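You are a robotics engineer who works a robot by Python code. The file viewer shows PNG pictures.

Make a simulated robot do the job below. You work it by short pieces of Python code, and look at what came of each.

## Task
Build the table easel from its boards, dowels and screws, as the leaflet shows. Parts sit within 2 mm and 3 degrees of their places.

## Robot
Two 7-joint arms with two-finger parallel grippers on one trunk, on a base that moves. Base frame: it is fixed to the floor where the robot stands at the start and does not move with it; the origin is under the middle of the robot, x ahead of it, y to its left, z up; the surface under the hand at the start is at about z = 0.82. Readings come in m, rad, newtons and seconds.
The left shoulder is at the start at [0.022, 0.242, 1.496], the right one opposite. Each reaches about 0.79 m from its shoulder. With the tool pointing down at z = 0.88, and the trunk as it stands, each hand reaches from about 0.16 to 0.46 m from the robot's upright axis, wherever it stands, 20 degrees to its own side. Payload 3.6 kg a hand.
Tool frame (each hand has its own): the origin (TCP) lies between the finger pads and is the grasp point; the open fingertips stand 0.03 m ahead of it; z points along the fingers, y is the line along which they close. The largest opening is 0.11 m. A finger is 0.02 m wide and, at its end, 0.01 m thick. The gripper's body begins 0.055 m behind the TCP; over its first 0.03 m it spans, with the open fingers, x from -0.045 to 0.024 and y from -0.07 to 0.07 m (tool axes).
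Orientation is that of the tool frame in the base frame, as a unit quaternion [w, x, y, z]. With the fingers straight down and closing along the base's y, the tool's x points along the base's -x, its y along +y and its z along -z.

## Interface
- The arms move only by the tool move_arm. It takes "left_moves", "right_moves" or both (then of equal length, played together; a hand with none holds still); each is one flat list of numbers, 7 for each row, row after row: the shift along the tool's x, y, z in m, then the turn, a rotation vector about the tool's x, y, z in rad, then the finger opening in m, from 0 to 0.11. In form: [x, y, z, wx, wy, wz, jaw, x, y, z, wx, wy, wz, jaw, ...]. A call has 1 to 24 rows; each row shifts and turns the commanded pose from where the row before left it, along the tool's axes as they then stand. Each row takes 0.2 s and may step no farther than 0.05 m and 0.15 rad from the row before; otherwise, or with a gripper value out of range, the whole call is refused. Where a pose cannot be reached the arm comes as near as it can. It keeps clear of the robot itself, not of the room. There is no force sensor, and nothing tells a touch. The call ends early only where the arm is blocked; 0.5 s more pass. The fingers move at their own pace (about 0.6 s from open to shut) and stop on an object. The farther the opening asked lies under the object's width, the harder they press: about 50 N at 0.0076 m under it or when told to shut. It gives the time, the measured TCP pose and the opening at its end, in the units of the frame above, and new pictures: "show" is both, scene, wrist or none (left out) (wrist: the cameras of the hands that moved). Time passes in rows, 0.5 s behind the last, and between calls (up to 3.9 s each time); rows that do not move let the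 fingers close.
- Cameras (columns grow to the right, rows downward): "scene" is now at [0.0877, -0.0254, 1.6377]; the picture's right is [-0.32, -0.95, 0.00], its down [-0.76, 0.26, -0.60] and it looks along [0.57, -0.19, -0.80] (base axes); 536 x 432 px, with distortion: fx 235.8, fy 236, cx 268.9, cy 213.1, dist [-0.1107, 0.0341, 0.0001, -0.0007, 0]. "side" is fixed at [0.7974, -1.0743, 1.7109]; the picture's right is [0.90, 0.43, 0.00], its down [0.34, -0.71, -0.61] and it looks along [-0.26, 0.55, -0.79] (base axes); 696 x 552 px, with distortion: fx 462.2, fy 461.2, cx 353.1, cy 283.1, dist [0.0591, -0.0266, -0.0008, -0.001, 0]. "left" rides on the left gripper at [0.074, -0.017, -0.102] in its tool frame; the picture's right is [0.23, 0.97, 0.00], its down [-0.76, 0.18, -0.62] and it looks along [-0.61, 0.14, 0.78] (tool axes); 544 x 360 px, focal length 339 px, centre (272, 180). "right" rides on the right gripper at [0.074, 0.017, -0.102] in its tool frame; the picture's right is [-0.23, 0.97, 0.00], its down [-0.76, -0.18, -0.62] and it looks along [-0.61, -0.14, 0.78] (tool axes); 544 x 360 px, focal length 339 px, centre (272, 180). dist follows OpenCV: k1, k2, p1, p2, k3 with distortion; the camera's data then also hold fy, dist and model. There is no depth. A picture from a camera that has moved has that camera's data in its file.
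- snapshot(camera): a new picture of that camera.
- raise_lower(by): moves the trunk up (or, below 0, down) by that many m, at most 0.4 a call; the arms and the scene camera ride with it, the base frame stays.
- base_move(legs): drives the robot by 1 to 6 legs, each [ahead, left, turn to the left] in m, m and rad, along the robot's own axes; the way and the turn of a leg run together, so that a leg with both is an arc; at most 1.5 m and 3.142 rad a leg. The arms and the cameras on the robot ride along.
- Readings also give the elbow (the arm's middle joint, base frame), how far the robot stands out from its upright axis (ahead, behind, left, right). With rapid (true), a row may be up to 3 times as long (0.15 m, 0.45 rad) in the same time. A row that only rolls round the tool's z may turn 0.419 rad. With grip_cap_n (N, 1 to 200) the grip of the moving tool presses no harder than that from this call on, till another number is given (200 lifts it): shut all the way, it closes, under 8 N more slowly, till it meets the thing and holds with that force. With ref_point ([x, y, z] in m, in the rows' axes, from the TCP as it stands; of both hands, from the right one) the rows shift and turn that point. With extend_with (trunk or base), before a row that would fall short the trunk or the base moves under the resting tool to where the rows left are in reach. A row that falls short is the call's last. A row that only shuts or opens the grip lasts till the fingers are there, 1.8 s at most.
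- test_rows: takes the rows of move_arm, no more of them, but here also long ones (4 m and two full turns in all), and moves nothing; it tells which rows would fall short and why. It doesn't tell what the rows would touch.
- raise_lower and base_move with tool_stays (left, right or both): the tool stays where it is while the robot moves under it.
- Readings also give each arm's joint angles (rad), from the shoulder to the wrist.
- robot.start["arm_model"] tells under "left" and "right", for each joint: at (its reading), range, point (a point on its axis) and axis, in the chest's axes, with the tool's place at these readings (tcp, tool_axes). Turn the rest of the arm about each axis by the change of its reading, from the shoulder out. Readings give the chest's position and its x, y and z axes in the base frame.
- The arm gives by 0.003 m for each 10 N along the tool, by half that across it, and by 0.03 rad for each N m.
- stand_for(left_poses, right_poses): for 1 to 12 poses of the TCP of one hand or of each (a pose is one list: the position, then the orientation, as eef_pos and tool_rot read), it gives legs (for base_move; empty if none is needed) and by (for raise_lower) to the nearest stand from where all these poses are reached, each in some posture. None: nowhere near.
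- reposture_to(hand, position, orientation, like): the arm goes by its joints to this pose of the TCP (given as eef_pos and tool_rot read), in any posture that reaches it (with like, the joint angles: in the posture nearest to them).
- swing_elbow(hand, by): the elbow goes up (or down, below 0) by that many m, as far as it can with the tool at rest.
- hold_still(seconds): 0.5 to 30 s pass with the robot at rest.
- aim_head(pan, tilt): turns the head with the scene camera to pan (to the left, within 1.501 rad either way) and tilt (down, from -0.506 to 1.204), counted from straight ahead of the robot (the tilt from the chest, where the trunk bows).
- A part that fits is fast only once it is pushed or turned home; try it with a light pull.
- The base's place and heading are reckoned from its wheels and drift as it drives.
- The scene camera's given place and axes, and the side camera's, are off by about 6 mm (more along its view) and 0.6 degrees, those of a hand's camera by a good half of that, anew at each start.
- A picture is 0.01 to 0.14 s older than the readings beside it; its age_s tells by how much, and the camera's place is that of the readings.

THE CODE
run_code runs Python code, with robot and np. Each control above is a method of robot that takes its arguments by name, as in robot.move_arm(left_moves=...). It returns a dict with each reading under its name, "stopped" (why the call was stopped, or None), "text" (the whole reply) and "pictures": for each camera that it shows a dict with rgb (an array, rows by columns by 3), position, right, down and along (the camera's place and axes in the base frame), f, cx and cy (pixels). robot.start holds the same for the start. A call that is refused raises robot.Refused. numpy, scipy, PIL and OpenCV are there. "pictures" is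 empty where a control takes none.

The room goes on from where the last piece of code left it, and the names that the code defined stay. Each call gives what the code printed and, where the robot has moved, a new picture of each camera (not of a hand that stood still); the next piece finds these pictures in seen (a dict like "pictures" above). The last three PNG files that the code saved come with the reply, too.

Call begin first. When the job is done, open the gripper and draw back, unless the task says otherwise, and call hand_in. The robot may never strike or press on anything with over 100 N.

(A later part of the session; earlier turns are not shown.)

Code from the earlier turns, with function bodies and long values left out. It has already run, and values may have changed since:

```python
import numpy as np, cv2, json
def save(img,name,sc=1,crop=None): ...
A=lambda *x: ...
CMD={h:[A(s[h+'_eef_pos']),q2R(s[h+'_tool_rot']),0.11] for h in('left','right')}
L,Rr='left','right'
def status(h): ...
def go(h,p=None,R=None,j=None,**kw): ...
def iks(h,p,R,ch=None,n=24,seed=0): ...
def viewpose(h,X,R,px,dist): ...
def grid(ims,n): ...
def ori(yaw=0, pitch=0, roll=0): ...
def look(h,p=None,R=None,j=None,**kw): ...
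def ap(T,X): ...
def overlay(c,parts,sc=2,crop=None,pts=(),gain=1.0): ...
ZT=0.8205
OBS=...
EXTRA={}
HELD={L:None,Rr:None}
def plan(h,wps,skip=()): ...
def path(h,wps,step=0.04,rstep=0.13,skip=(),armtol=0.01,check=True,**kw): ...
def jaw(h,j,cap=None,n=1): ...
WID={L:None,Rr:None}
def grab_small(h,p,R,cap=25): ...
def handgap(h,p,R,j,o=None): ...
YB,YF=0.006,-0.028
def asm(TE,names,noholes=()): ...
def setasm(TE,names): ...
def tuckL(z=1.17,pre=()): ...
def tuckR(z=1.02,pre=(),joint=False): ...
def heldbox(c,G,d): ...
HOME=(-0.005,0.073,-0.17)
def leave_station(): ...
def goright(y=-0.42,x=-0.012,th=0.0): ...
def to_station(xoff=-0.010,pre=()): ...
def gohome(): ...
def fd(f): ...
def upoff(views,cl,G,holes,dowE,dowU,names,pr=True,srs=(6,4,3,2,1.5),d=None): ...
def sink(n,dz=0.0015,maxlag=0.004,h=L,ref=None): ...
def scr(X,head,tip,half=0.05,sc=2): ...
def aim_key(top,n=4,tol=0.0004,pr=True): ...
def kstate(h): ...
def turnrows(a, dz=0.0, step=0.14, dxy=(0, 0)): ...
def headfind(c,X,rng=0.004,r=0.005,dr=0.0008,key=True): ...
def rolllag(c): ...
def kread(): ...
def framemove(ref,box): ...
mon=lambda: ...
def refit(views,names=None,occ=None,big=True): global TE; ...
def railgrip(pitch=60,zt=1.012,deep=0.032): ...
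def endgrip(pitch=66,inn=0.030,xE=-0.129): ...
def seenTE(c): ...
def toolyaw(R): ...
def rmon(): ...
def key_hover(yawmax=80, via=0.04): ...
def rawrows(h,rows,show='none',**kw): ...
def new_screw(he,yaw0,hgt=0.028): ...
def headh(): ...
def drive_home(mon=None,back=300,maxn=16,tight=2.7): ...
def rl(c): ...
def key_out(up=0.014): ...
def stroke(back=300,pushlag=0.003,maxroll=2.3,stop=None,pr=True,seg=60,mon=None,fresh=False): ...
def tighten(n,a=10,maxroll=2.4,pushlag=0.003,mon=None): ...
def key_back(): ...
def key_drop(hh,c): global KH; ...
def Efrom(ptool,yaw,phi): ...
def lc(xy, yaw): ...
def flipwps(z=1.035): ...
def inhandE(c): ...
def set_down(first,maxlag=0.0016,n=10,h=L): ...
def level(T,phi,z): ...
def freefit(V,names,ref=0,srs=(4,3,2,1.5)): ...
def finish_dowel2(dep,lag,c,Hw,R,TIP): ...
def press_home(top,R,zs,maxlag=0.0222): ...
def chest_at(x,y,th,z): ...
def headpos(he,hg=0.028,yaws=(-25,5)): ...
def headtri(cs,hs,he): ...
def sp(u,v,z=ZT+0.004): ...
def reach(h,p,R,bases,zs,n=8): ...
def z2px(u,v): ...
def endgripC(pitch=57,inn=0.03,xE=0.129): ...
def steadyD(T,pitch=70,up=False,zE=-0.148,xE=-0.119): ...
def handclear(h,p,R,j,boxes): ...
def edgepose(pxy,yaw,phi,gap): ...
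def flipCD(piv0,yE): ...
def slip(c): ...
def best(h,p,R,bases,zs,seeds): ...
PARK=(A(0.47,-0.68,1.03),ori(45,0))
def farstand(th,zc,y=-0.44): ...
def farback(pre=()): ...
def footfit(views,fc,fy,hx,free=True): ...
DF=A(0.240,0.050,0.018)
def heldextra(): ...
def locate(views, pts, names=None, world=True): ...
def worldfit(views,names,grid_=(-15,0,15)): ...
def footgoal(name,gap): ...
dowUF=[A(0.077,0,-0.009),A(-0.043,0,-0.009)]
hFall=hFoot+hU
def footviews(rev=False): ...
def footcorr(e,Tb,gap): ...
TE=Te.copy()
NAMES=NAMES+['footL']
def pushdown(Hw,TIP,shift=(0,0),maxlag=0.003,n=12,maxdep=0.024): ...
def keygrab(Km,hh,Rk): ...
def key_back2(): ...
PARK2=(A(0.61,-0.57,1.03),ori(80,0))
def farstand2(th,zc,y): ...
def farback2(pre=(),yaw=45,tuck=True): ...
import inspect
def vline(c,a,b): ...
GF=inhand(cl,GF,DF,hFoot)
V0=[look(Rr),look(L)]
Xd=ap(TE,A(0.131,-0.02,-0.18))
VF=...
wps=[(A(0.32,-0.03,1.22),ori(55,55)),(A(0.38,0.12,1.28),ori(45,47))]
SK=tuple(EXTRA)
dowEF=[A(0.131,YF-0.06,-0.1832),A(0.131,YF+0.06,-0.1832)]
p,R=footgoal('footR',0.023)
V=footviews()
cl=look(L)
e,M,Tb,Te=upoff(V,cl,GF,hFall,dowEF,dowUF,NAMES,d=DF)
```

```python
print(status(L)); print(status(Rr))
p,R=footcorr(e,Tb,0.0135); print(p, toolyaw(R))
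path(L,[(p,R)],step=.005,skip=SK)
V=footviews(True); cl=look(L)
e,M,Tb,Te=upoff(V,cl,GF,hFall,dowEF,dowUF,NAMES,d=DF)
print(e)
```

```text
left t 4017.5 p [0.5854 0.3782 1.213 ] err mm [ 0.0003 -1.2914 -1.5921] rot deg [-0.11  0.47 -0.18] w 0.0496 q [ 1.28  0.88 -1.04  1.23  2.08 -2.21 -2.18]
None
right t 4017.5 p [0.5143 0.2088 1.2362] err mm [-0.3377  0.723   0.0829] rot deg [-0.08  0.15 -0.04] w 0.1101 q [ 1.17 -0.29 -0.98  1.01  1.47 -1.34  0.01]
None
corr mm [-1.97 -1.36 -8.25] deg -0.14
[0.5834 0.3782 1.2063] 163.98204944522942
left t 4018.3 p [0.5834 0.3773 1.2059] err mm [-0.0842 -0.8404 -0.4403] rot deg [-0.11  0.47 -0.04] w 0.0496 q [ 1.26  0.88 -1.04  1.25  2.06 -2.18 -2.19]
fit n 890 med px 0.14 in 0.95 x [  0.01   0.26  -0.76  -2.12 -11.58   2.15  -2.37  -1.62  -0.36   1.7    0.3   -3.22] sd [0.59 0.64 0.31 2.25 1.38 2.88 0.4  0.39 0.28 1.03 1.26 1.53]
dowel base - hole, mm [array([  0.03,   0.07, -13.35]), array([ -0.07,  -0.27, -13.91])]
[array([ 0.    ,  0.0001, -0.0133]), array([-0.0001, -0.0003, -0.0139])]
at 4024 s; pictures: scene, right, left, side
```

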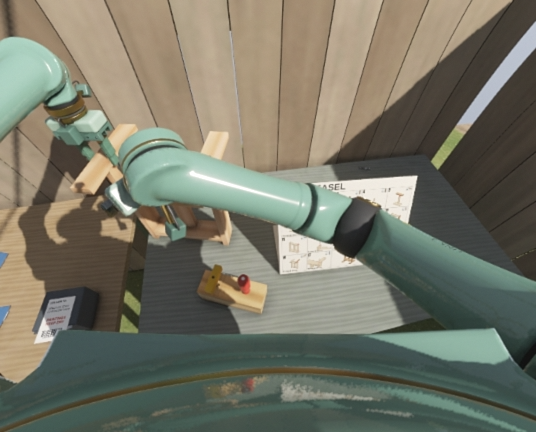

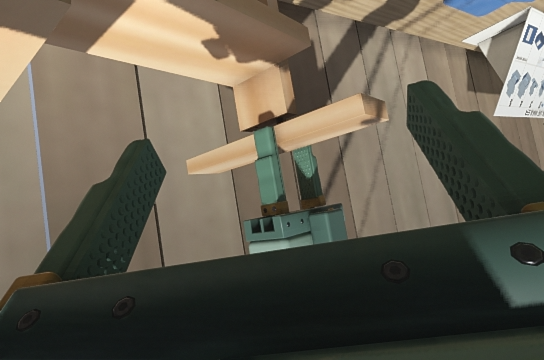

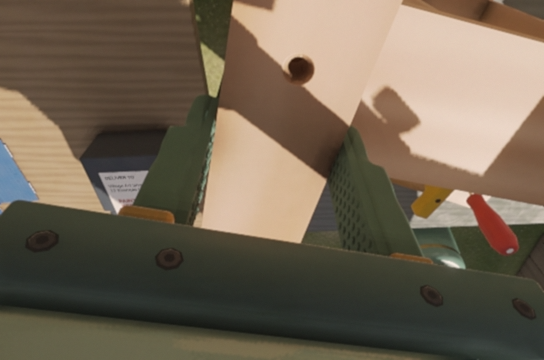

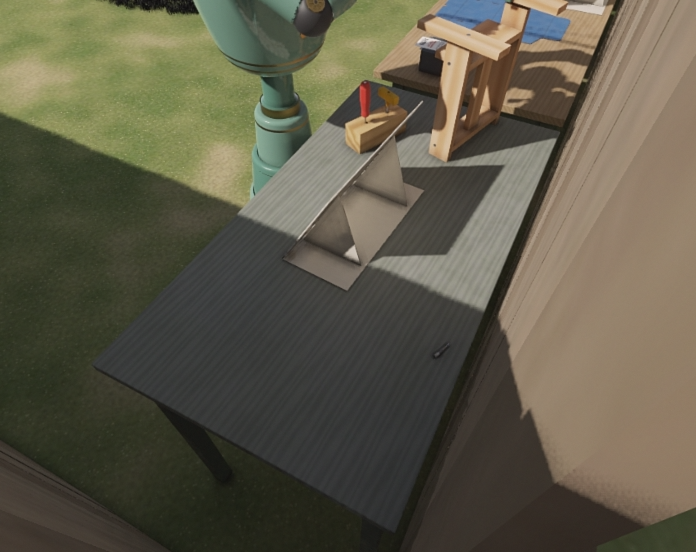

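```python
p,R=footcorr(e,Tb,0.0132); print(p, toolyaw(R))
path(L,[(p,R)],step=.005,skip=SK)
ref=sink(9,maxlag=.004)
print(ref)
```

```text
corr mm [-0.02 -0.1  -0.43] deg -0.17
[0.5834 0.3781 1.2059] 163.8117612816533
left t 4024.4 p [0.5836 0.3769 1.2052] err mm [ 0.1748 -1.18   -0.7131] rot deg [-0.11  0.47  0.13] w 0.0496 q [ 1.26  0.88 -1.04  1.25  2.06 -2.18 -2.19]
sink 1.5 lag 0.0 side [-0.4 -1.2] rot mrad (E X,Y,Z) [ 0.5 -0.   0.1]
sink 3.0 lag -0.0 side [-0.1 -0. ] rot mrad (E X,Y,Z) [0.2 0.2 0.5]
sink 3.6 lag 0.9 side [-1.1 -0.1] rot mrad (E X,Y,Z) [0.3 0.2 0. ]
sink 5.4 lag 0.6 side [-0.5 -0.5] rot mrad (E X,Y,Z) [-1.   1.7  0.3]
sink 5.5 lag 2.0 side [-0.6 -0.5] rot mrad (E X,Y,Z) [-1.2  2.   0.2]
sink 6.7 lag 2.3 side [-0.4  0.6] rot mrad (E X,Y,Z) [-1.6 -0.2  0.6]
sink 7.7 lag 2.8 side [-0.3 -0.2] rot mrad (E X,Y,Z) [-1.6  1.9 -1.2]
sink 8.1 lag 3.9 side [-0.4 -0.3] rot mrad (E X,Y,Z) [-0.7  2.3 -1.2]
sink 10.0 lag 3.5 side [-0.2 -0.2] rot mrad (E X,Y,Z) [-1.4  2.1 -0.9]
{'c': {'position': array([0.6597, 0.3748, 1.3083]), 'right': array([-0.0517, -0.9986,  0.0049]), 'down': array([-0.7806,  0.0435,  0.6235]), 'along': array([-0.6229,  0.0284, -0.7818]), 'f': 338.6, 'cx': 272.0, 'cy': 180.0, 'age_s': 0.036, 'rgb': array([[[101,  83,  64],
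        [100,  81,  63],
        [101,  81,  64],
        ...,
        [ 90,  79,  65],
        [ 90,  78,  66],
        [ 91,  79,  67]],

       [[ 99,  80,  62],
        [ 98,  79,  62],
        [100,  79,  63],
        ...,
        [ 90,  80,  65],
        [ 91,  80,  66],
        [ 90,  80,  66]],

       [[100,  80,  63],
        [ 99,  79,  62],
        [100,  80,  63],
        ...,
        [ 88,  78,  63],
        [ 90,  80,  65],
        [ 89,  78,  64]],

       ...,

       [[107, 102,  78],
        [107, 103,  78],
        [108, 104,  78],
        ...,
        [ 57,  64,  60],
        [ 55,  62,  57],
        [ 57,  64,  59]],

       [[106, 102,  78],
        [106, 103,  78],
        [108, 104,  79],
        ...,
        [ 64,  72,  67],
        [ 63,  70,  66],
        [ 64,  71,  67]],

       [[107, 104,  79],
        [107, 104,  79],
        [108, 104,  79],
        ...,
        [ 72,  80,  75],
        [ 72,  80,  76],
        [ 74,  81,  77]]], shape=(360, 544, 3), dtype=uint8), 'h': 'left', 'tp': array([0.5835, 0.3771, 1.2051]), 'tR': array([[ 0.961 , -0.2765, -0.0067],
       [-0.2765, -0.961 , -0.0026],
       [-0.0057,  0.0044, -1.    ]]), 'cmd': (array([0.5834, 0.3781, 1.2059]), array([[ 0.9603, -0.2788,  0.0016],
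       [-0.2788, -0.9604, -0.0007],
       [ 0.0017,  0.0003, -1.    ]])), 'q': [1.262, 0.885, -1.044, 1.248, 2.058, -2.185, -2.189], 'base': array([-0.    ,  0.0608, -0.1811]), 'w': 0.0496, 'P': array([0.5835, 0.3774, 1.2055]), 'R': array([[ 0.9612, -0.2757, -0.0056],
       [-0.2757, -0.9612, -0.0032],
       [-0.0045,  0.0047, -1.    ]]), 'raw': {'position': array([0.6593, 0.3735, 1.307 ]), 'right': array([-0.0487, -0.9988,  0.0045]), 'down': array([-0.7788,  0.0408,  0.6259]), 'along': array([-0.6254,  0.027 , -0.7798]), 'f': 338.6, 'cx': 272.0, 'cy': 180.0, 'age_s': 0.036, 'rgb': array([[[101,  83,  64],
        [100,  81,  63],
        [101,  81,  64],
        ...,
        [ 90,  79,  65],
        [ 90,  78,  66],
        [ 91,  79,  67]],

       [[ 99,  80,  62],
        [ 98,  79,  62],
        [100,  79,  63],
        ...,
        [ 90,  80,  65],
        [ 91,  80,  66],
        [ 90,  80,  66]],

       [[100,  80,  63],
        [ 99,  79,  62],
        [100,  80,  63],
        ...,
        [ 88,  78,  63],
        [ 90,  80,  65],
        [ 89,  78,  64]],

       ...,

       [[107, 102,  78],
        [107, 103,  78],
        [108, 104,  78],
        ...,
        [ 57,  64,  60],
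        [ 55,  62,  57],
        [ 57,  64,  59]],

       [[106, 102,  78],
        [106, 103,  78],
        [108, 104,  79],
        ...,
        [ 64,  72,  67],
        [ 63,  70,  66],
        [ 64,  71,  67]],

       [[107, 104,  79],
        [107, 104,  79],
        [108, 104,  79],
        ...,
        [ 72,  80,  75],
        [ 72,  80,  76],
        [ 74,  81,  77]]], shape=(360, 544, 3), dtype=uint8), 'h': 'left', 'tp': array([0.5835, 0.3771, 1.2051]), 'tR': array([[ 0.961 , -0.2765, -0.0067],
       [-0.2765, -0.961 , -0.0026],
       [-0.0057,  0.0044, -1.    ]]), 'cmd': (array([0.5834, 0.3781, 1.2059]), array([[ 0.9603, -0.2788,  0.0016],
       [-0.2788, -0.9604, -0.0007],
       [ 0.0017,  0.0003, -1.    ]])), 'q': [1.262, 0.885, -1.044, 1.248, 2.058, -2.185, -2.189], 'base': array([-0.    ,  0.0608, -0.1811]), 'w': 0.0496}}, 'C': array([0.5834, 0.3781, 1.2059])}
at 4029 s; pictures: scene, left, side
```

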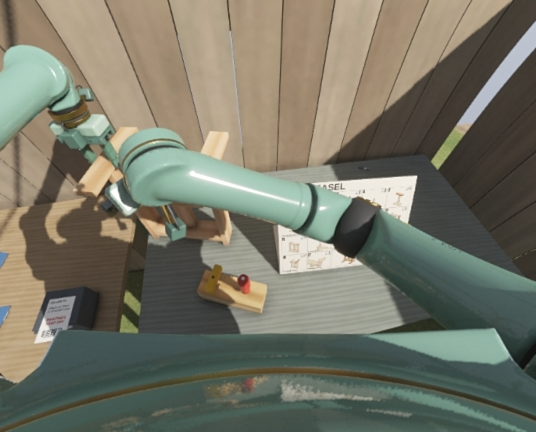

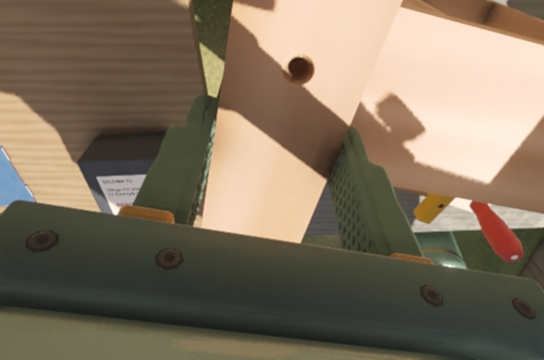

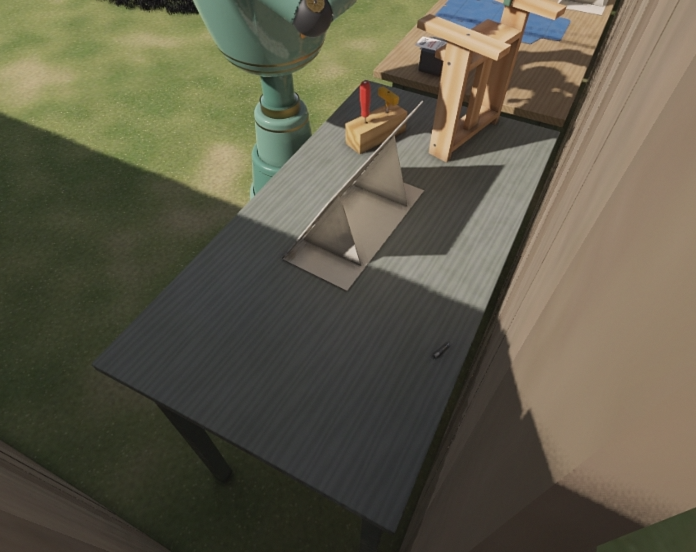

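```python
_=sink(9,maxlag=.012,ref=ref)
cr=look(Rr); save(cr['rgb'],'a.png',2)
```

```text
sink 10.2 lag 4.8 side [-0.3 -0. ] rot mrad (E X,Y,Z) [-1.4  1.8 -0.8]
sink 9.8 lag 6.7 side [-0.9  0.3] rot mrad (E X,Y,Z) [-1.2  1.8 -1.5]
sink 11.1 lag 6.9 side [-1.3 -0.7] rot mrad (E X,Y,Z) [-1.5  2.5 -0.6]
sink 12.0 lag 7.5 side [-0.8 -0.7] rot mrad (E X,Y,Z) [-0.9  1.9 -1.6]
sink 12.4 lag 8.6 side [-0.6 -0.1] rot mrad (E X,Y,Z) [-1.4  2.7 -1.1]
sink 13.2 lag 9.3 side [-1.9  0.5] rot mrad (E X,Y,Z) [-1.4  1.9 -1.7]
sink 13.2 lag 10.8 side [-1.5  0.4] rot mrad (E X,Y,Z) [-1.1  2.  -1.7]
sink 12.9 lag 12.6 side [-0.3 -0.7] rot mrad (E X,Y,Z) [-0.9  2.2 -1. ]
at 4033 s; pictures: scene, left, side, a.png
```

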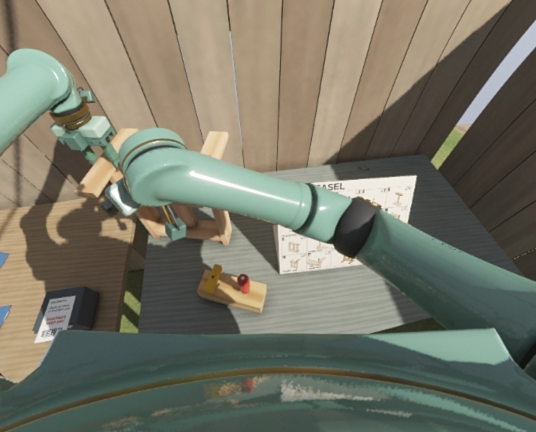

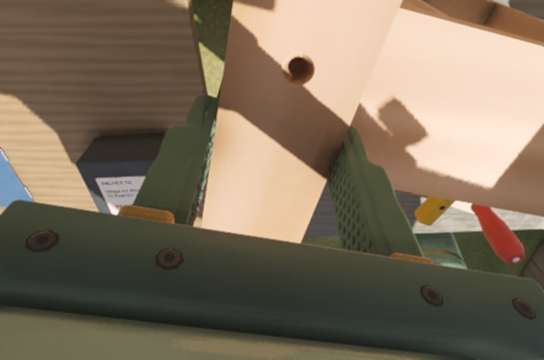

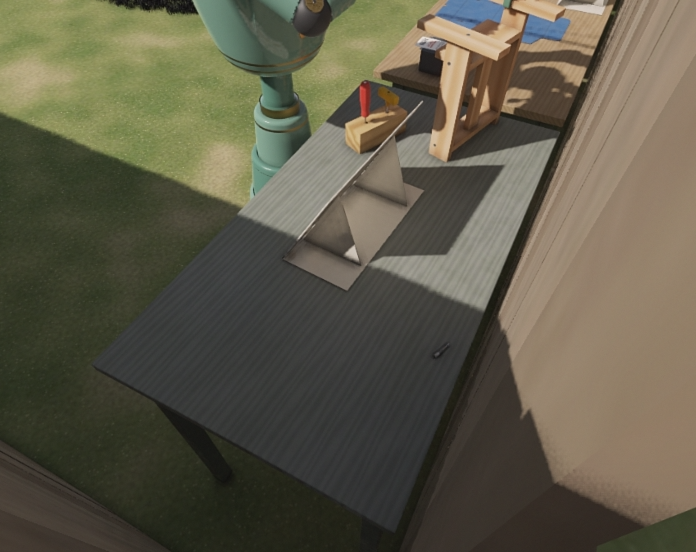

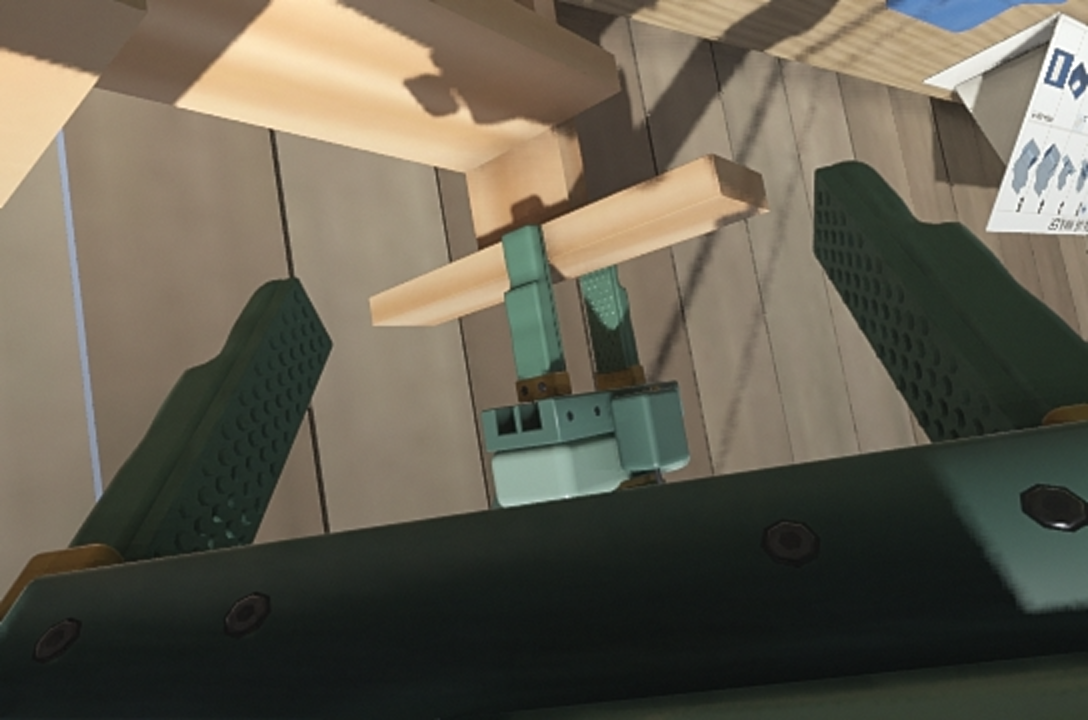

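```python
p,R=CMD[L]
path(L,[(p+A([0,0,0.012]),R)],step=.006,check=False)
jaw(L,.075); WID[L]=0; HELD[L]=None
p,R=CMD[L]
path(L,[(p+A([0,0,0.05]),R)],step=.015,check=False)
TE=Te; NAMES=NAMES+['footR']; print(NAMES)
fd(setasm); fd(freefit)
import inspect
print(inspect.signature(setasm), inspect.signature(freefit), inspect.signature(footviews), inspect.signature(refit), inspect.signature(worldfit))
```

```text
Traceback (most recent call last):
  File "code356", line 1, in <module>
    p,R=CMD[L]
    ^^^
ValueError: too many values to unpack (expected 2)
at 4033 s; pictures: none, as the robot has not moved
```

```python
print(CMD[L])
import inspect
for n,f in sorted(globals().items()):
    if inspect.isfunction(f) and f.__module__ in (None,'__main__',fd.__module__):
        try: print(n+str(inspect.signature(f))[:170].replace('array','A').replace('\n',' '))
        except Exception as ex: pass
```

```text
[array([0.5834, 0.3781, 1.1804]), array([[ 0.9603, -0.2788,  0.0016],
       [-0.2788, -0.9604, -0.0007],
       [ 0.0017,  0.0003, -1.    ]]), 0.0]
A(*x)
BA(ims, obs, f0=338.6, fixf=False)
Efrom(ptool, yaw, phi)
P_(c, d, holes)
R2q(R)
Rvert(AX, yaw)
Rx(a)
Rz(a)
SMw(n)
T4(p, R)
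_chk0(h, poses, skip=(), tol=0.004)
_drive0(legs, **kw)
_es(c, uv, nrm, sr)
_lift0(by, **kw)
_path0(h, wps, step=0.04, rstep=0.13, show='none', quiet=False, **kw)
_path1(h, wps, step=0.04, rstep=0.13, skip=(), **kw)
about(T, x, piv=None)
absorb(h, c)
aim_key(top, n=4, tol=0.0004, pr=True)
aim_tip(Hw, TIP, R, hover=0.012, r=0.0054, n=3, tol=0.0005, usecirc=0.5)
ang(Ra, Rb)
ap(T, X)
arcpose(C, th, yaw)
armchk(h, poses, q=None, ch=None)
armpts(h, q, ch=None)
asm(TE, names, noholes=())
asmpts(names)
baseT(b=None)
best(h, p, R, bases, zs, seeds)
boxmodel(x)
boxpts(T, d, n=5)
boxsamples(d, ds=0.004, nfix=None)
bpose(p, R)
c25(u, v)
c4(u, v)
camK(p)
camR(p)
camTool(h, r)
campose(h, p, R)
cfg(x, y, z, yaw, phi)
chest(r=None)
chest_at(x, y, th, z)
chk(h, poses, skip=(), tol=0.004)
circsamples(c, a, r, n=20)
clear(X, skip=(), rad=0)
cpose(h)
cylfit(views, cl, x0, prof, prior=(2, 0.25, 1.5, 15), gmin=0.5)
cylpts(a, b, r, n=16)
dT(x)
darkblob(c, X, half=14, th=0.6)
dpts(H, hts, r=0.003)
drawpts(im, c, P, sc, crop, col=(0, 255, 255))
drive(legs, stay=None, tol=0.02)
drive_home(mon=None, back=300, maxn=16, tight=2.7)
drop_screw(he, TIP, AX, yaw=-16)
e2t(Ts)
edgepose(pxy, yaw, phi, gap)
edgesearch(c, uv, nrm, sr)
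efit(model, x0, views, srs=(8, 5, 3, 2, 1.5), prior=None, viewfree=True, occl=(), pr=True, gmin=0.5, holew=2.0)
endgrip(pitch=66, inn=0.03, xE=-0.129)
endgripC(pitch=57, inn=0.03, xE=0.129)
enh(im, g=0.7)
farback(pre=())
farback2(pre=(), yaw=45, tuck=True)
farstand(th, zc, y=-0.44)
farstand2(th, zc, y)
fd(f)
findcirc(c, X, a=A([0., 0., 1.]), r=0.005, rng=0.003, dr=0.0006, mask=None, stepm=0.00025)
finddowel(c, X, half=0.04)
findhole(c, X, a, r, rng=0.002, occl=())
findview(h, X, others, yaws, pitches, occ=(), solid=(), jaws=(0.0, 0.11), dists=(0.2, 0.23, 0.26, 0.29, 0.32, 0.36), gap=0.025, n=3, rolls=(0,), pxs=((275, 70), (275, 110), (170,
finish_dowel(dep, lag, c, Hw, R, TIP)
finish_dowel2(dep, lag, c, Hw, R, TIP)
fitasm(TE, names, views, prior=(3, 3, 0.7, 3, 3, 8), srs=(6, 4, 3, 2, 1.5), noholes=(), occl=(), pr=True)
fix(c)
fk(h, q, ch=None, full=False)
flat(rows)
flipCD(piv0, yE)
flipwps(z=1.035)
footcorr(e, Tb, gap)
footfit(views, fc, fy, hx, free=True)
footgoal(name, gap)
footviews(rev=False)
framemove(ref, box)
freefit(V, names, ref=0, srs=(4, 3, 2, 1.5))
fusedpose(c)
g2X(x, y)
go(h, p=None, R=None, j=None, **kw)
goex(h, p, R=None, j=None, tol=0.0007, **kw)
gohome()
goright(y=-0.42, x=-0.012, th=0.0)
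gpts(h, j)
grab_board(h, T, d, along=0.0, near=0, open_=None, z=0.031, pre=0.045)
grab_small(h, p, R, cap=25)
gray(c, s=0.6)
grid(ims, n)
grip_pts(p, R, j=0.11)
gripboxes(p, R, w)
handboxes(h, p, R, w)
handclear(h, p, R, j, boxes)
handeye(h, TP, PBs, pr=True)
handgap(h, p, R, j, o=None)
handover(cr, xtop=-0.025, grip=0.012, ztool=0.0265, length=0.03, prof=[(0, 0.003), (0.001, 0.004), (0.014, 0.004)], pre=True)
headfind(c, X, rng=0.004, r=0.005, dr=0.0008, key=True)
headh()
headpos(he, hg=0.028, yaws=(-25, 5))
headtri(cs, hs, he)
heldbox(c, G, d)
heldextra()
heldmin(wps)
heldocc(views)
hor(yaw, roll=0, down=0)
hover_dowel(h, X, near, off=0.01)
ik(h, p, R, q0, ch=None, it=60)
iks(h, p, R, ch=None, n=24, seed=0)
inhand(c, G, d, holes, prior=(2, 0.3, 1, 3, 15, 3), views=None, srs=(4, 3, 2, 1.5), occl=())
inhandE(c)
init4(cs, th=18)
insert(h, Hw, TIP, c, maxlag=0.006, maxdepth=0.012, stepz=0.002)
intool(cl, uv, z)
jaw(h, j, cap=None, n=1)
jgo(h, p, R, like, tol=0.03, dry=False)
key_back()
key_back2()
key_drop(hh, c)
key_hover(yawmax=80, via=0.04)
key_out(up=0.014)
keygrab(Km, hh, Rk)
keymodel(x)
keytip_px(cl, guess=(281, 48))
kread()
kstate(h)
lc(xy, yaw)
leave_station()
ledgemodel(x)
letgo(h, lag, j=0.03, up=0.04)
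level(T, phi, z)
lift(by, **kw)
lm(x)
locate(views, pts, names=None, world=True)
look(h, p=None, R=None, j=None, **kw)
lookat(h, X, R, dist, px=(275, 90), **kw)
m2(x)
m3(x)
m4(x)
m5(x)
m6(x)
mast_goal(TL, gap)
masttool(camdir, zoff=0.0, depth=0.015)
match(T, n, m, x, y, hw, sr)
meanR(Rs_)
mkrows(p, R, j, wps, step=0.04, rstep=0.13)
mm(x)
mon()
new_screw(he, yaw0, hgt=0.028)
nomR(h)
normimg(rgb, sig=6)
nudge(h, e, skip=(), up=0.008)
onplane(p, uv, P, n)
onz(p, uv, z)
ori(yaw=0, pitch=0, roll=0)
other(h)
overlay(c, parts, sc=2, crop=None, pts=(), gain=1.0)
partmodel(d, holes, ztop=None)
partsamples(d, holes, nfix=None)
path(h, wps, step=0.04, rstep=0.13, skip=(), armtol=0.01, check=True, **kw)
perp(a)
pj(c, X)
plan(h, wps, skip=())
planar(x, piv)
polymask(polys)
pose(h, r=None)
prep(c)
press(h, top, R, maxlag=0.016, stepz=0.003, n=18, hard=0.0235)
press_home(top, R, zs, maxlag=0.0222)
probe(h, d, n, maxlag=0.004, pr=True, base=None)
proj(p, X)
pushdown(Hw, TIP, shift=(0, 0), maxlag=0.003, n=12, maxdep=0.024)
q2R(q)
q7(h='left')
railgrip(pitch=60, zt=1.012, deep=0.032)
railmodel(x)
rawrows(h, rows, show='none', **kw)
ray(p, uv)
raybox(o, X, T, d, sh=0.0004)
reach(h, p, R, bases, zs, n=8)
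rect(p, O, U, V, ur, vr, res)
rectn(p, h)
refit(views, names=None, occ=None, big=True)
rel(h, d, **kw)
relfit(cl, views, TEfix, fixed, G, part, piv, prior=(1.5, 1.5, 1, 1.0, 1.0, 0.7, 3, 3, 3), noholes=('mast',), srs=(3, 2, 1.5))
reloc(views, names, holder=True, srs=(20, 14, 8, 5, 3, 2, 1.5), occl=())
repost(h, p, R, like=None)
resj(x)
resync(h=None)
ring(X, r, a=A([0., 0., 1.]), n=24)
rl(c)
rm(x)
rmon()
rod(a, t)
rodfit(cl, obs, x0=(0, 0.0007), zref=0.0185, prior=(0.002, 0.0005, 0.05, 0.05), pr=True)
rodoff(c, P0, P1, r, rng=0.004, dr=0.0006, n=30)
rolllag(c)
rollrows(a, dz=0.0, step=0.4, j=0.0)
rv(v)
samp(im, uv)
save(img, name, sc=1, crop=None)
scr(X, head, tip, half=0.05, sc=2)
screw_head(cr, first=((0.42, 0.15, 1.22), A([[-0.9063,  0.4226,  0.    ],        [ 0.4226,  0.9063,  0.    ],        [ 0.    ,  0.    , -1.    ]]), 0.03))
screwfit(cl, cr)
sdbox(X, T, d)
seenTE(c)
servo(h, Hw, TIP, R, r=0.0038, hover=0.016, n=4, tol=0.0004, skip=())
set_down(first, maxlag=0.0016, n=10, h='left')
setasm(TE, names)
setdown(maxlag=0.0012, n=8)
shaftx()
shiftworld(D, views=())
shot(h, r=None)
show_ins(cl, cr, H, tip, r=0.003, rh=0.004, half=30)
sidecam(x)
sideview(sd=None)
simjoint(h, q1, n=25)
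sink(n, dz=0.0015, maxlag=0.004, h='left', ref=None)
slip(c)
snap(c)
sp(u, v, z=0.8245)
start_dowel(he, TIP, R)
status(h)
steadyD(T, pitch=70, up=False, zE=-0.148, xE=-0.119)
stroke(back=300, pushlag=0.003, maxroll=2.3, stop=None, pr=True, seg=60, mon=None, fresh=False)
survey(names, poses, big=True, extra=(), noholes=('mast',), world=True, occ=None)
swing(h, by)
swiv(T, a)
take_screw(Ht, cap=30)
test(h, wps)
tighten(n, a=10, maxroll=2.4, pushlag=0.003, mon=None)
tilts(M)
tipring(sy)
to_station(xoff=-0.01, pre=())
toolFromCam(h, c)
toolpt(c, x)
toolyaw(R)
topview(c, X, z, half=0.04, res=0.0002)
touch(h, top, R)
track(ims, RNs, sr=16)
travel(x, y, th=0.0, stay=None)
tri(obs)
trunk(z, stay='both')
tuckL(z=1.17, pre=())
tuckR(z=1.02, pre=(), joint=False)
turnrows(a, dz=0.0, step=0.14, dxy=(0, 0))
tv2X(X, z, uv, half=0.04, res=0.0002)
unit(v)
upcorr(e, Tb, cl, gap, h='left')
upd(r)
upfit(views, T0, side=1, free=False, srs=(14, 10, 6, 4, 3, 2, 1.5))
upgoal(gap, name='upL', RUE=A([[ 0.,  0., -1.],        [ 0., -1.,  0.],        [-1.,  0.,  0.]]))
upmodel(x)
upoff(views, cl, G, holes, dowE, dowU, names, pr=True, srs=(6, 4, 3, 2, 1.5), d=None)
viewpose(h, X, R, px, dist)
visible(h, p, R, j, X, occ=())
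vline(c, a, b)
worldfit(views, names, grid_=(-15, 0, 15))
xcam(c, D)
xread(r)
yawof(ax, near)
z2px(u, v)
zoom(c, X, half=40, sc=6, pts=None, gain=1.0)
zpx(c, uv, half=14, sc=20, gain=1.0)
at 4033 s; pictures: none, as the robot has not moved
```

```python
p,R=CMD[L][:2]
path(L,[(p+A(0,0,0.012).ravel(),R)],step=.006,check=False) if False else None
up=np.array([0,0,1.0])
path(L,[(p+0.012*up,R)],step=.006,check=False)
jaw(L,.075); WID[L]=0; HELD[L]=None
p,R=CMD[L][:2]
path(L,[(p+0.05*up,R)],step=.015,check=False)
TE=Te; NAMES=NAMES+['footR']; print(NAMES)
setasm(TE,NAMES)
print(EXTRA.keys(), OBS.keys())
V=footviews(False); cl=look(L)
r=freefit(V+[cl],NAMES)
```

```text
left t 4033.9 p [0.5832 0.3764 1.1928] err mm [-0.1958 -1.6303  0.3869] rot deg [-0.02  0.34  0.25] w 0.0496 q [ 1.23  0.88 -1.03  1.25  2.02 -2.15 -2.21]
left t 4035.7 p [0.5826 0.3768 1.2426] err mm [-0.8438 -1.2303  0.1869] rot deg [-0.16  0.25 -0.21] w 0.075 q [ 1.35  0.89 -1.06  1.24  2.15 -2.29 -2.13]
['ledge', 'mast', 'rail', 'upL', 'upR', 'footL', 'footR']
dict_keys(['ledge', 'mast', 'rail', 'upL', 'upR', 'footL', 'footR']) dict_keys(['leaflet', 'stand', 'fence', 'fenceR', 'holder', 'red', 'box', 'key'])
inliers 0.95
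mast shift mm (E) [ 0.  0. -0.] turn deg [-0.  0. -0.]
rail shift mm (E) [-0.3 -0.  -0.1] turn deg [-0.04 -0.2   0.25]
upL shift mm (E) [-0.1  1.6 -0. ] turn deg [-0.39 -0.03  0.91]
upR shift mm (E) [0.1 0.5 0. ] turn deg [-0.03 -0.36  0.53]
footL shift mm (E) [ 0.9  0.  -0.1] turn deg [-0.23 -0.02  0.68]
footR shift mm (E) [ 0.5 -0.1  0.1] turn deg [-0.16 -0.01  0.02]
at 4040 s; pictures: scene, right, left, side
```

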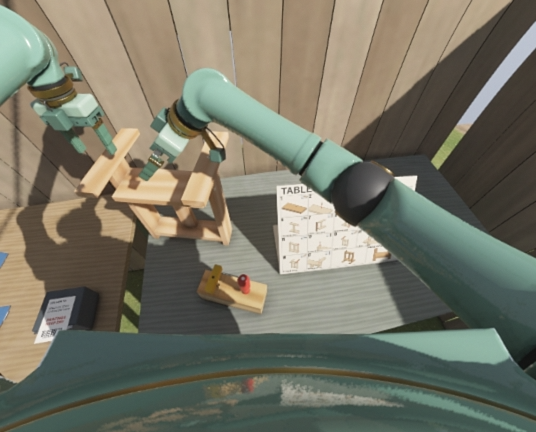

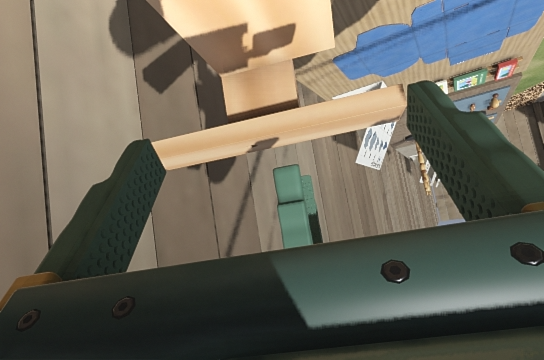

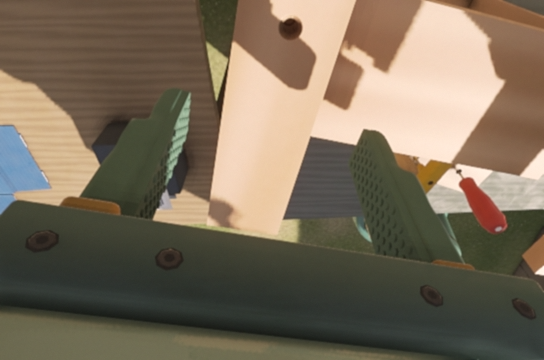

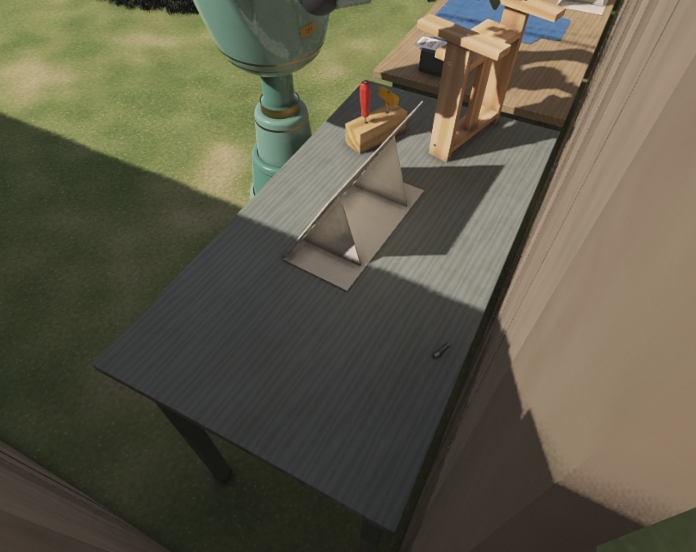

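```python
print([(np.round(p,3),round(toolyaw(R))) for p,R in VF])
print(CMD[Rr][0],toolyaw(CMD[Rr][1]))
wR=[(np.array((0.38,0.12,1.28)),ori(45,47)),(np.array((0.32,-0.03,1.22)),ori(55,55))]
print(plan(Rr,wR))
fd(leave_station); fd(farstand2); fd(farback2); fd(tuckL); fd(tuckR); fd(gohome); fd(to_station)
```

```text
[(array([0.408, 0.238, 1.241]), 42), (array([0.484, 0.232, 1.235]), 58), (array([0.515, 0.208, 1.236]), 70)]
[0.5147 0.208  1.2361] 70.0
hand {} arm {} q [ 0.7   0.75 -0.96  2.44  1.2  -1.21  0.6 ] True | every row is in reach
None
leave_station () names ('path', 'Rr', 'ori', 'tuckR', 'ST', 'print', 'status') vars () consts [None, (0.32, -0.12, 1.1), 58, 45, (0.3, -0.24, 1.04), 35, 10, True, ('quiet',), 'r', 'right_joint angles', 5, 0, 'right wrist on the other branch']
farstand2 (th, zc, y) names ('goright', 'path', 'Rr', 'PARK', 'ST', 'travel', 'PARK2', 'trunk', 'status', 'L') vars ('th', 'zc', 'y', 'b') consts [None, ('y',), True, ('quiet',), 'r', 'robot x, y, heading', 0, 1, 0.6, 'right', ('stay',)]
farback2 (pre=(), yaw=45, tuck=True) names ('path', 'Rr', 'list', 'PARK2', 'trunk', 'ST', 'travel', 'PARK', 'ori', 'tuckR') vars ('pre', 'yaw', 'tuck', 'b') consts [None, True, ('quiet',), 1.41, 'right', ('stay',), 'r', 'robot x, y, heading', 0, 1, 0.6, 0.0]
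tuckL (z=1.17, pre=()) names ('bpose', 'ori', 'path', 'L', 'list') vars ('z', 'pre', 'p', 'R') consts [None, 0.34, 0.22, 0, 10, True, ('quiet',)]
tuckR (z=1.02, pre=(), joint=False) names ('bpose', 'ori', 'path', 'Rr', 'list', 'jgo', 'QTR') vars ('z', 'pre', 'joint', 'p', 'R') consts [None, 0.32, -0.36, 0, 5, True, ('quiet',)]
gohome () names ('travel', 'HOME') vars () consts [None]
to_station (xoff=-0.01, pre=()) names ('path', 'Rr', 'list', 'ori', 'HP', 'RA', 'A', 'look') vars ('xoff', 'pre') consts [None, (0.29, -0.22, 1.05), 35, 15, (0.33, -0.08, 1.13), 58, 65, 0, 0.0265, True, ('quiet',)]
at 4040 s; pictures: scene, side
```

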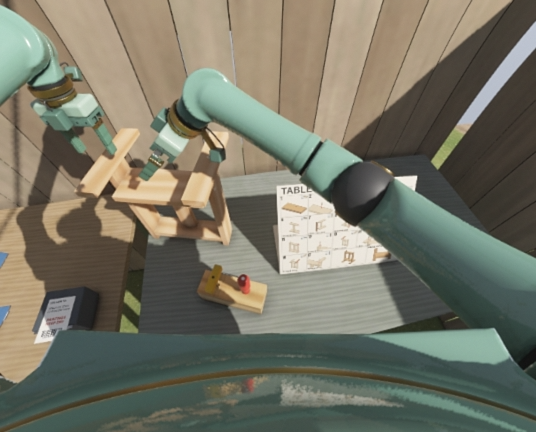

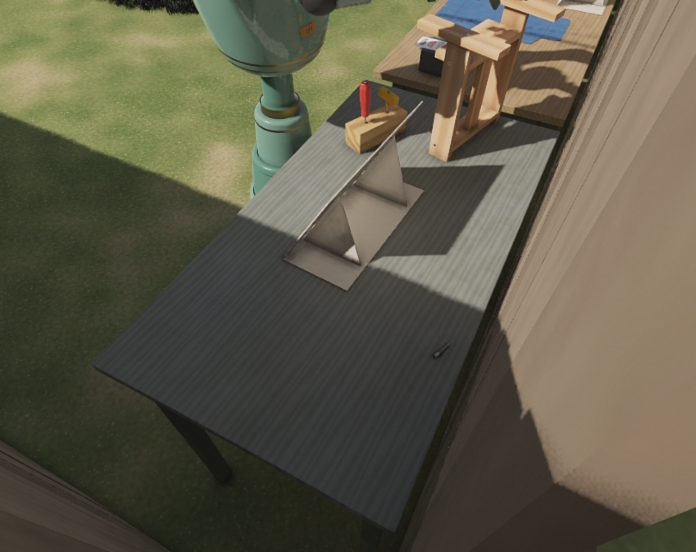

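```python
path(Rr,[VF[1],VF[0]]+wR)
leave_station()
p,R=CMD[L][:2]
wl=[(np.array((0.575,0.378,1.28)),R),(np.array((0.54,0.37,1.29)),ori(-150,0)),(np.array((0.50,0.35,1.29)),ori(-100,0)),(np.array((0.45,0.33,1.29)),ori(-50,0)),(np.array((0.40,0.31,1.28)),ori(0,5))]
print(plan(L,wl))
```

```text
right t 4043.6 p [ 0.3175 -0.0319  1.2218] err mm [-2.5422 -1.9272  1.8   ] rot deg [0.21 0.14 0.07] w 0.1101 q [ 0.64  0.72 -0.88  2.44  1.23 -1.28  0.58]
hand {} arm {} q [ 1.97  1.26 -1.79  2.21  2.3  -1.93  1.75] True | every row is in reach
None
at 4048 s; pictures: scene, right, side
```

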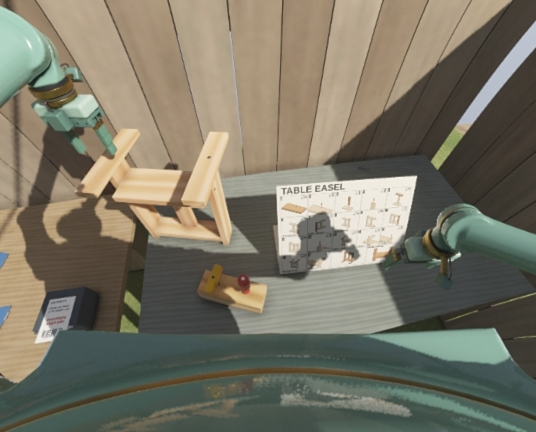

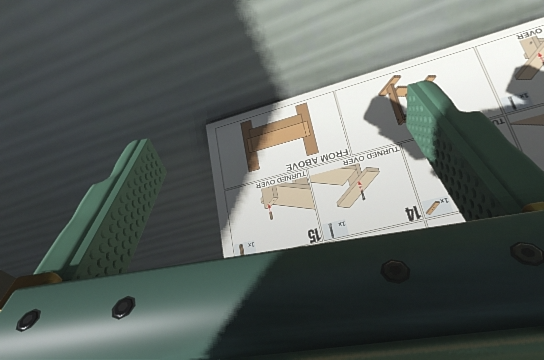

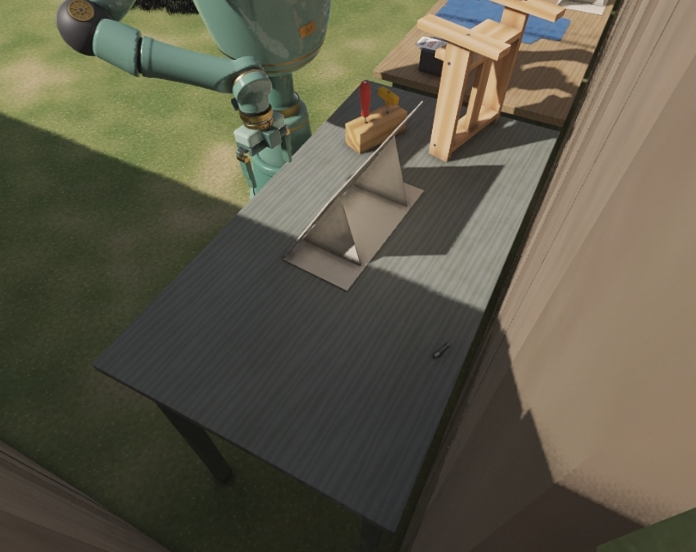

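```python
path(L,wl)
tuckL(z=1.26)
status(L)
print(PARK,PARK2,HOME)
Hs5=np.array((0.75,-0.55,ZT+0.0045)); d5=np.array((np.cos(np.radians(68)),np.sin(np.radians(68)),0))
g5=Hs5+0.0255*d5; g5[2]=ZT+0.0308
Rs=ori(-112,0)
for th in (0.6,0.8,1.0,1.1,1.2):
  for y in (-0.45,-0.5,-0.55):
    for zc in (1.22,1.26,1.3):
        ch=chest_at(-0.015,y,th,zc)
        s=iks(Rr,g5,Rs,ch=ch,n=8)
        print(th,y,zc,len(s), (np.round(s[0],2) if len(s) else '') if not isinstance(s,tuple) else s)
```

```text
left t 4055.3 p [0.399  0.3074 1.2787] err mm [-0.9634 -2.5505 -1.3   ] rot deg [-0.12  0.29  0.12] w 0.075 q [ 1.95  1.26 -1.76  2.22  2.3  -1.94  1.76]
left t 4057.1 p [0.3743 0.2173 1.2586] err mm [ 0.2236  1.3192 -1.4   ] rot deg [ 0.08  0.12 -0.06] w 0.075 q [ 1.87  1.01 -1.73  2.35  2.11 -1.78  1.89]
(array([ 0.47, -0.68,  1.03]), array([[-0.7071, -0.7071,  0.    ],
       [-0.7071,  0.7071,  0.    ],
       [ 0.    ,  0.    , -1.    ]])) (array([ 0.61, -0.57,  1.03]), array([[-0.1736, -0.9848,  0.    ],
       [-0.9848,  0.1736,  0.    ],
       [ 0.    ,  0.    , -1.    ]])) (-0.005, 0.073, -0.17)
0.6 -0.45 1.22 0 
0.6 -0.45 1.26 0 
0.6 -0.45 1.3 0 
0.6 -0.5 1.22 0 
0.6 -0.5 1.26 0 
0.6 -0.5 1.3 0 
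0.6 -0.55 1.22 0 
0.6 -0.55 1.26 0 
0.6 -0.55 1.3 0 
0.8 -0.45 1.22 0 
0.8 -0.45 1.26 0 
0.8 -0.45 1.3 0 
0.8 -0.5 1.22 0 
0.8 -0.5 1.26 0 
0.8 -0.5 1.3 0 
0.8 -0.55 1.22 0 
0.8 -0.55 1.26 0 
0.8 -0.55 1.3 0 
Traceback (most recent call last):
  File "code361", line 13, in <module>
    print(th,y,zc,len(s), (np.round(s[0],2) if len(s) else '') if not isinstance(s,tuple) else s)
                           ~~~~~~~~^^^^^^^^
ValueError: setting an array element with a sequence. The requested array has an inhomogeneous shape after 1 dimensions. The detected shape was (2,) + inhomogeneous part.
at 4057 s; pictures: scene, left, side
```

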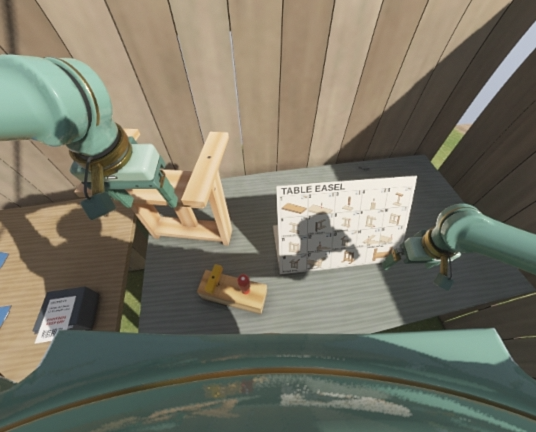

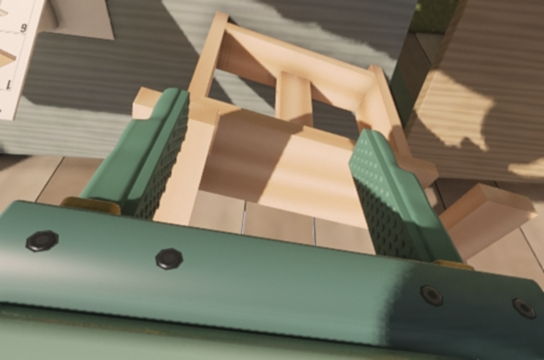

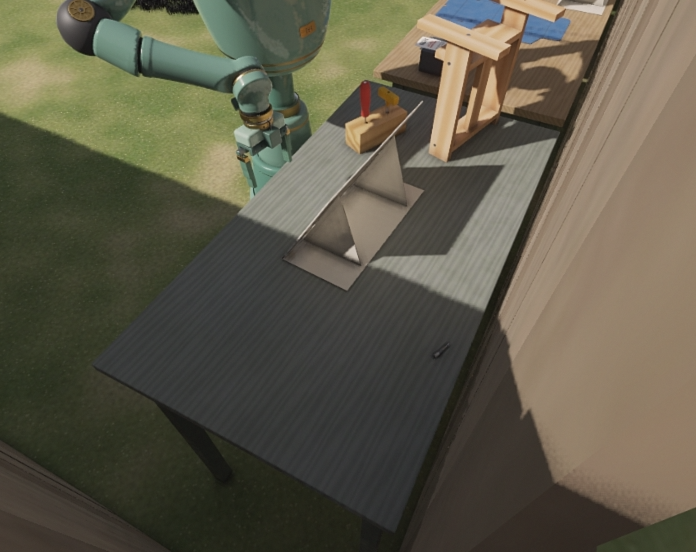

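```python
for th in (0.9,1.0,1.1,1.2,1.3):
  for y in (-0.40,-0.45,-0.5,-0.55):
    for zc in (1.18,1.22,1.26):
        ch=chest_at(-0.015,y,th,zc)
        s=iks(Rr,g5,Rs,ch=ch,n=8)
        if len(s): print(th,y,zc,len(s), [np.round(x,2) for x in s[0]])
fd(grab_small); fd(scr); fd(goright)
print(OBS['fence'])
```

```text
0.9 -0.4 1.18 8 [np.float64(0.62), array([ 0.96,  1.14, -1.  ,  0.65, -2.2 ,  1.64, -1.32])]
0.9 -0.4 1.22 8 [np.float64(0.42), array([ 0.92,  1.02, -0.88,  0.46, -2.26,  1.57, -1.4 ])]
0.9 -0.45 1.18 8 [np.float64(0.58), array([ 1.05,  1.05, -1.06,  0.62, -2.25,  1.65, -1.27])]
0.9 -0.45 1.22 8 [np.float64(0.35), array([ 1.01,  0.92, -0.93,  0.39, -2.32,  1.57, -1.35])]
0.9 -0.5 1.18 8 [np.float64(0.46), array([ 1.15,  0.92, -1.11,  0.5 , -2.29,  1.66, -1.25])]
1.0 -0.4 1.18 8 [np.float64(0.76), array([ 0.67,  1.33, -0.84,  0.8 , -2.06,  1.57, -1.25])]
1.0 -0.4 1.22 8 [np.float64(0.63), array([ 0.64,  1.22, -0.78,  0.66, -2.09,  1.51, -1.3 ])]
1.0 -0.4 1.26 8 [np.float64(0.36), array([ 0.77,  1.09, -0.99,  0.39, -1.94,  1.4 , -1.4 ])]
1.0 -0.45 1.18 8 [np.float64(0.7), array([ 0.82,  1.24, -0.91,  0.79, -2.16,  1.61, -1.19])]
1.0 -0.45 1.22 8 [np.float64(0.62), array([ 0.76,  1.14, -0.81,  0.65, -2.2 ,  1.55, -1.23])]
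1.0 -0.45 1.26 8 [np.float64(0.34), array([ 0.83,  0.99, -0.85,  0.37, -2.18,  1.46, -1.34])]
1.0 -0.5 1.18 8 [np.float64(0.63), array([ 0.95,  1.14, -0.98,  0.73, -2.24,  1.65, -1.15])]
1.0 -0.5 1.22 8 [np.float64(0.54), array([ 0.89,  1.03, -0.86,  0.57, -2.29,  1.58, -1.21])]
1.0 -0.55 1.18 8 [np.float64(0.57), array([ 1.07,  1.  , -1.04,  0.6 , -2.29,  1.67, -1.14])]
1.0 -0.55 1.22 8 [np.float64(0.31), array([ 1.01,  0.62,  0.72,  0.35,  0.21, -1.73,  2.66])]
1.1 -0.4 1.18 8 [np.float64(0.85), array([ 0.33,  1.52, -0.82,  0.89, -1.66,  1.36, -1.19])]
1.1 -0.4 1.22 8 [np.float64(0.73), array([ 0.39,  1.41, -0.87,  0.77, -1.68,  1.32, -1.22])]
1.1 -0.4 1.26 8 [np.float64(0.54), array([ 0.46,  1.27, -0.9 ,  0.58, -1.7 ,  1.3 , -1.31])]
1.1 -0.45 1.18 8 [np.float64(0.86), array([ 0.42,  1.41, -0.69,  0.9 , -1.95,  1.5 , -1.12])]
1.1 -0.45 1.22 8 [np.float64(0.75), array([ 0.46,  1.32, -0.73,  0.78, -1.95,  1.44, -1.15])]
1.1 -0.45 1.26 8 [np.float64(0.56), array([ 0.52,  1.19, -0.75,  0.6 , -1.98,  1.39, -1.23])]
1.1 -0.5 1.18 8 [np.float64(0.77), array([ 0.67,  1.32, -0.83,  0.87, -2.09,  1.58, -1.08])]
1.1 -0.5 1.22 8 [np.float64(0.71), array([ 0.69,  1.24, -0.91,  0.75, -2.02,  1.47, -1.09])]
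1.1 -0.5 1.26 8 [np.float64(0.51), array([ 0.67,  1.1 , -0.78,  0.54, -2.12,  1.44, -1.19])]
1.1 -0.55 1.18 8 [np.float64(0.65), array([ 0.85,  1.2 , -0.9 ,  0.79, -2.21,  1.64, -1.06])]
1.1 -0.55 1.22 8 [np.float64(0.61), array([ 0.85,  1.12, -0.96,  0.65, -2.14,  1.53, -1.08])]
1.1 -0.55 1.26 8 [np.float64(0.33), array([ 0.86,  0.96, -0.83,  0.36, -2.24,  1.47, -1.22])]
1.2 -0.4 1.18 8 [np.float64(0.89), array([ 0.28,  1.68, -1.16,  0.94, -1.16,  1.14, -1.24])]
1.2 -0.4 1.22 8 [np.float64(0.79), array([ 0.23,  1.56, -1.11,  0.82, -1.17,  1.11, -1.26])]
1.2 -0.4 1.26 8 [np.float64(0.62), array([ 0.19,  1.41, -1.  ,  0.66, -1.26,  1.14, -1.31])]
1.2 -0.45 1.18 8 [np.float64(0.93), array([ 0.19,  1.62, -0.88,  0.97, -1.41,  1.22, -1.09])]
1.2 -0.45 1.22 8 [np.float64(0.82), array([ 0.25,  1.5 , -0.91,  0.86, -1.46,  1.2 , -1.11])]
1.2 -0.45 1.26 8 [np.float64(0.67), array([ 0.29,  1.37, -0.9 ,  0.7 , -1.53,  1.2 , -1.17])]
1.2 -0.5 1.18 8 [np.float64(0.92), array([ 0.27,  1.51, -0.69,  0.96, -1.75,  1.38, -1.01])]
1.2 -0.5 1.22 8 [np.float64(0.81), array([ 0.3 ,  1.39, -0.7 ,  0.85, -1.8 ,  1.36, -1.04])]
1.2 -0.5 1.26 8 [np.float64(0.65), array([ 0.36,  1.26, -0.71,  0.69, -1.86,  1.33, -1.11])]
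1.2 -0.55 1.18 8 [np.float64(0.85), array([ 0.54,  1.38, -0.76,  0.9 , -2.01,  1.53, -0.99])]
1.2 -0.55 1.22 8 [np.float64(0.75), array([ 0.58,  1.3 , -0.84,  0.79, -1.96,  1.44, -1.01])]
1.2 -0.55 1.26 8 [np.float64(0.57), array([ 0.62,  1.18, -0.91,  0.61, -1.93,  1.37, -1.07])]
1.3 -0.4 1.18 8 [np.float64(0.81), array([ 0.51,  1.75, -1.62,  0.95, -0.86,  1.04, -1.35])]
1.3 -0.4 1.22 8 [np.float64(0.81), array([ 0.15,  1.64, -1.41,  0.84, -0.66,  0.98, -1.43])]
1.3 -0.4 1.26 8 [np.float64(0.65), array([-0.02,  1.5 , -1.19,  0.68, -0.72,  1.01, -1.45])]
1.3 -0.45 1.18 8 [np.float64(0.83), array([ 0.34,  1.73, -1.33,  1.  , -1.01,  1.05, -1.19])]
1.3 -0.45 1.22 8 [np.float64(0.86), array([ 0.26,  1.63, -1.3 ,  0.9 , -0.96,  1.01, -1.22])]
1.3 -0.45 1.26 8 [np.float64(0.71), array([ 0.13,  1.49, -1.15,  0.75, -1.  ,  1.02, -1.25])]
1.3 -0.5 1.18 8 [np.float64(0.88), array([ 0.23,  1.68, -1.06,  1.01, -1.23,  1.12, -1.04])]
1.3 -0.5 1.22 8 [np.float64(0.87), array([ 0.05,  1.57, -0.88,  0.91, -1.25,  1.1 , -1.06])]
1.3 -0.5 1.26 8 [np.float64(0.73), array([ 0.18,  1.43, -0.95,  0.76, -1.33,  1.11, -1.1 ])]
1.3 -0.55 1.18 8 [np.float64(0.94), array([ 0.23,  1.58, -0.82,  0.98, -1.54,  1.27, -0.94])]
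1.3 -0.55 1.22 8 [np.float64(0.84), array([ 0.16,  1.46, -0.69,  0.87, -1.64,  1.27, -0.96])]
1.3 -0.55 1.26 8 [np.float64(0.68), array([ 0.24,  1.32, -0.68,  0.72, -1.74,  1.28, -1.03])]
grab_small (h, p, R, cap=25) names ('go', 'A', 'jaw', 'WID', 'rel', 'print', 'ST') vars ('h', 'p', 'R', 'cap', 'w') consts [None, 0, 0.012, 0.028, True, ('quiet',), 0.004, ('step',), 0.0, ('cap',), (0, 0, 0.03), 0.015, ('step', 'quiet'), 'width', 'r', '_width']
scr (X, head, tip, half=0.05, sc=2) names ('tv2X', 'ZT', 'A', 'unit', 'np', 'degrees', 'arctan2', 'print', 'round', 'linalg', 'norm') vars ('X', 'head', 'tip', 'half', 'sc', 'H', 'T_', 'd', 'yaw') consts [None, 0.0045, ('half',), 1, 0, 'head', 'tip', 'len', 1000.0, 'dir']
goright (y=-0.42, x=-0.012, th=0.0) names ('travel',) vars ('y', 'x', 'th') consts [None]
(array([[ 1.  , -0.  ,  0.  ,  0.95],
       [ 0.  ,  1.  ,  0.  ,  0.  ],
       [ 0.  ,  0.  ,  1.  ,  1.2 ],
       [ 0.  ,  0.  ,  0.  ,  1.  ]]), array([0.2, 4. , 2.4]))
at 4057 s; pictures: none, as the robot has not moved
```

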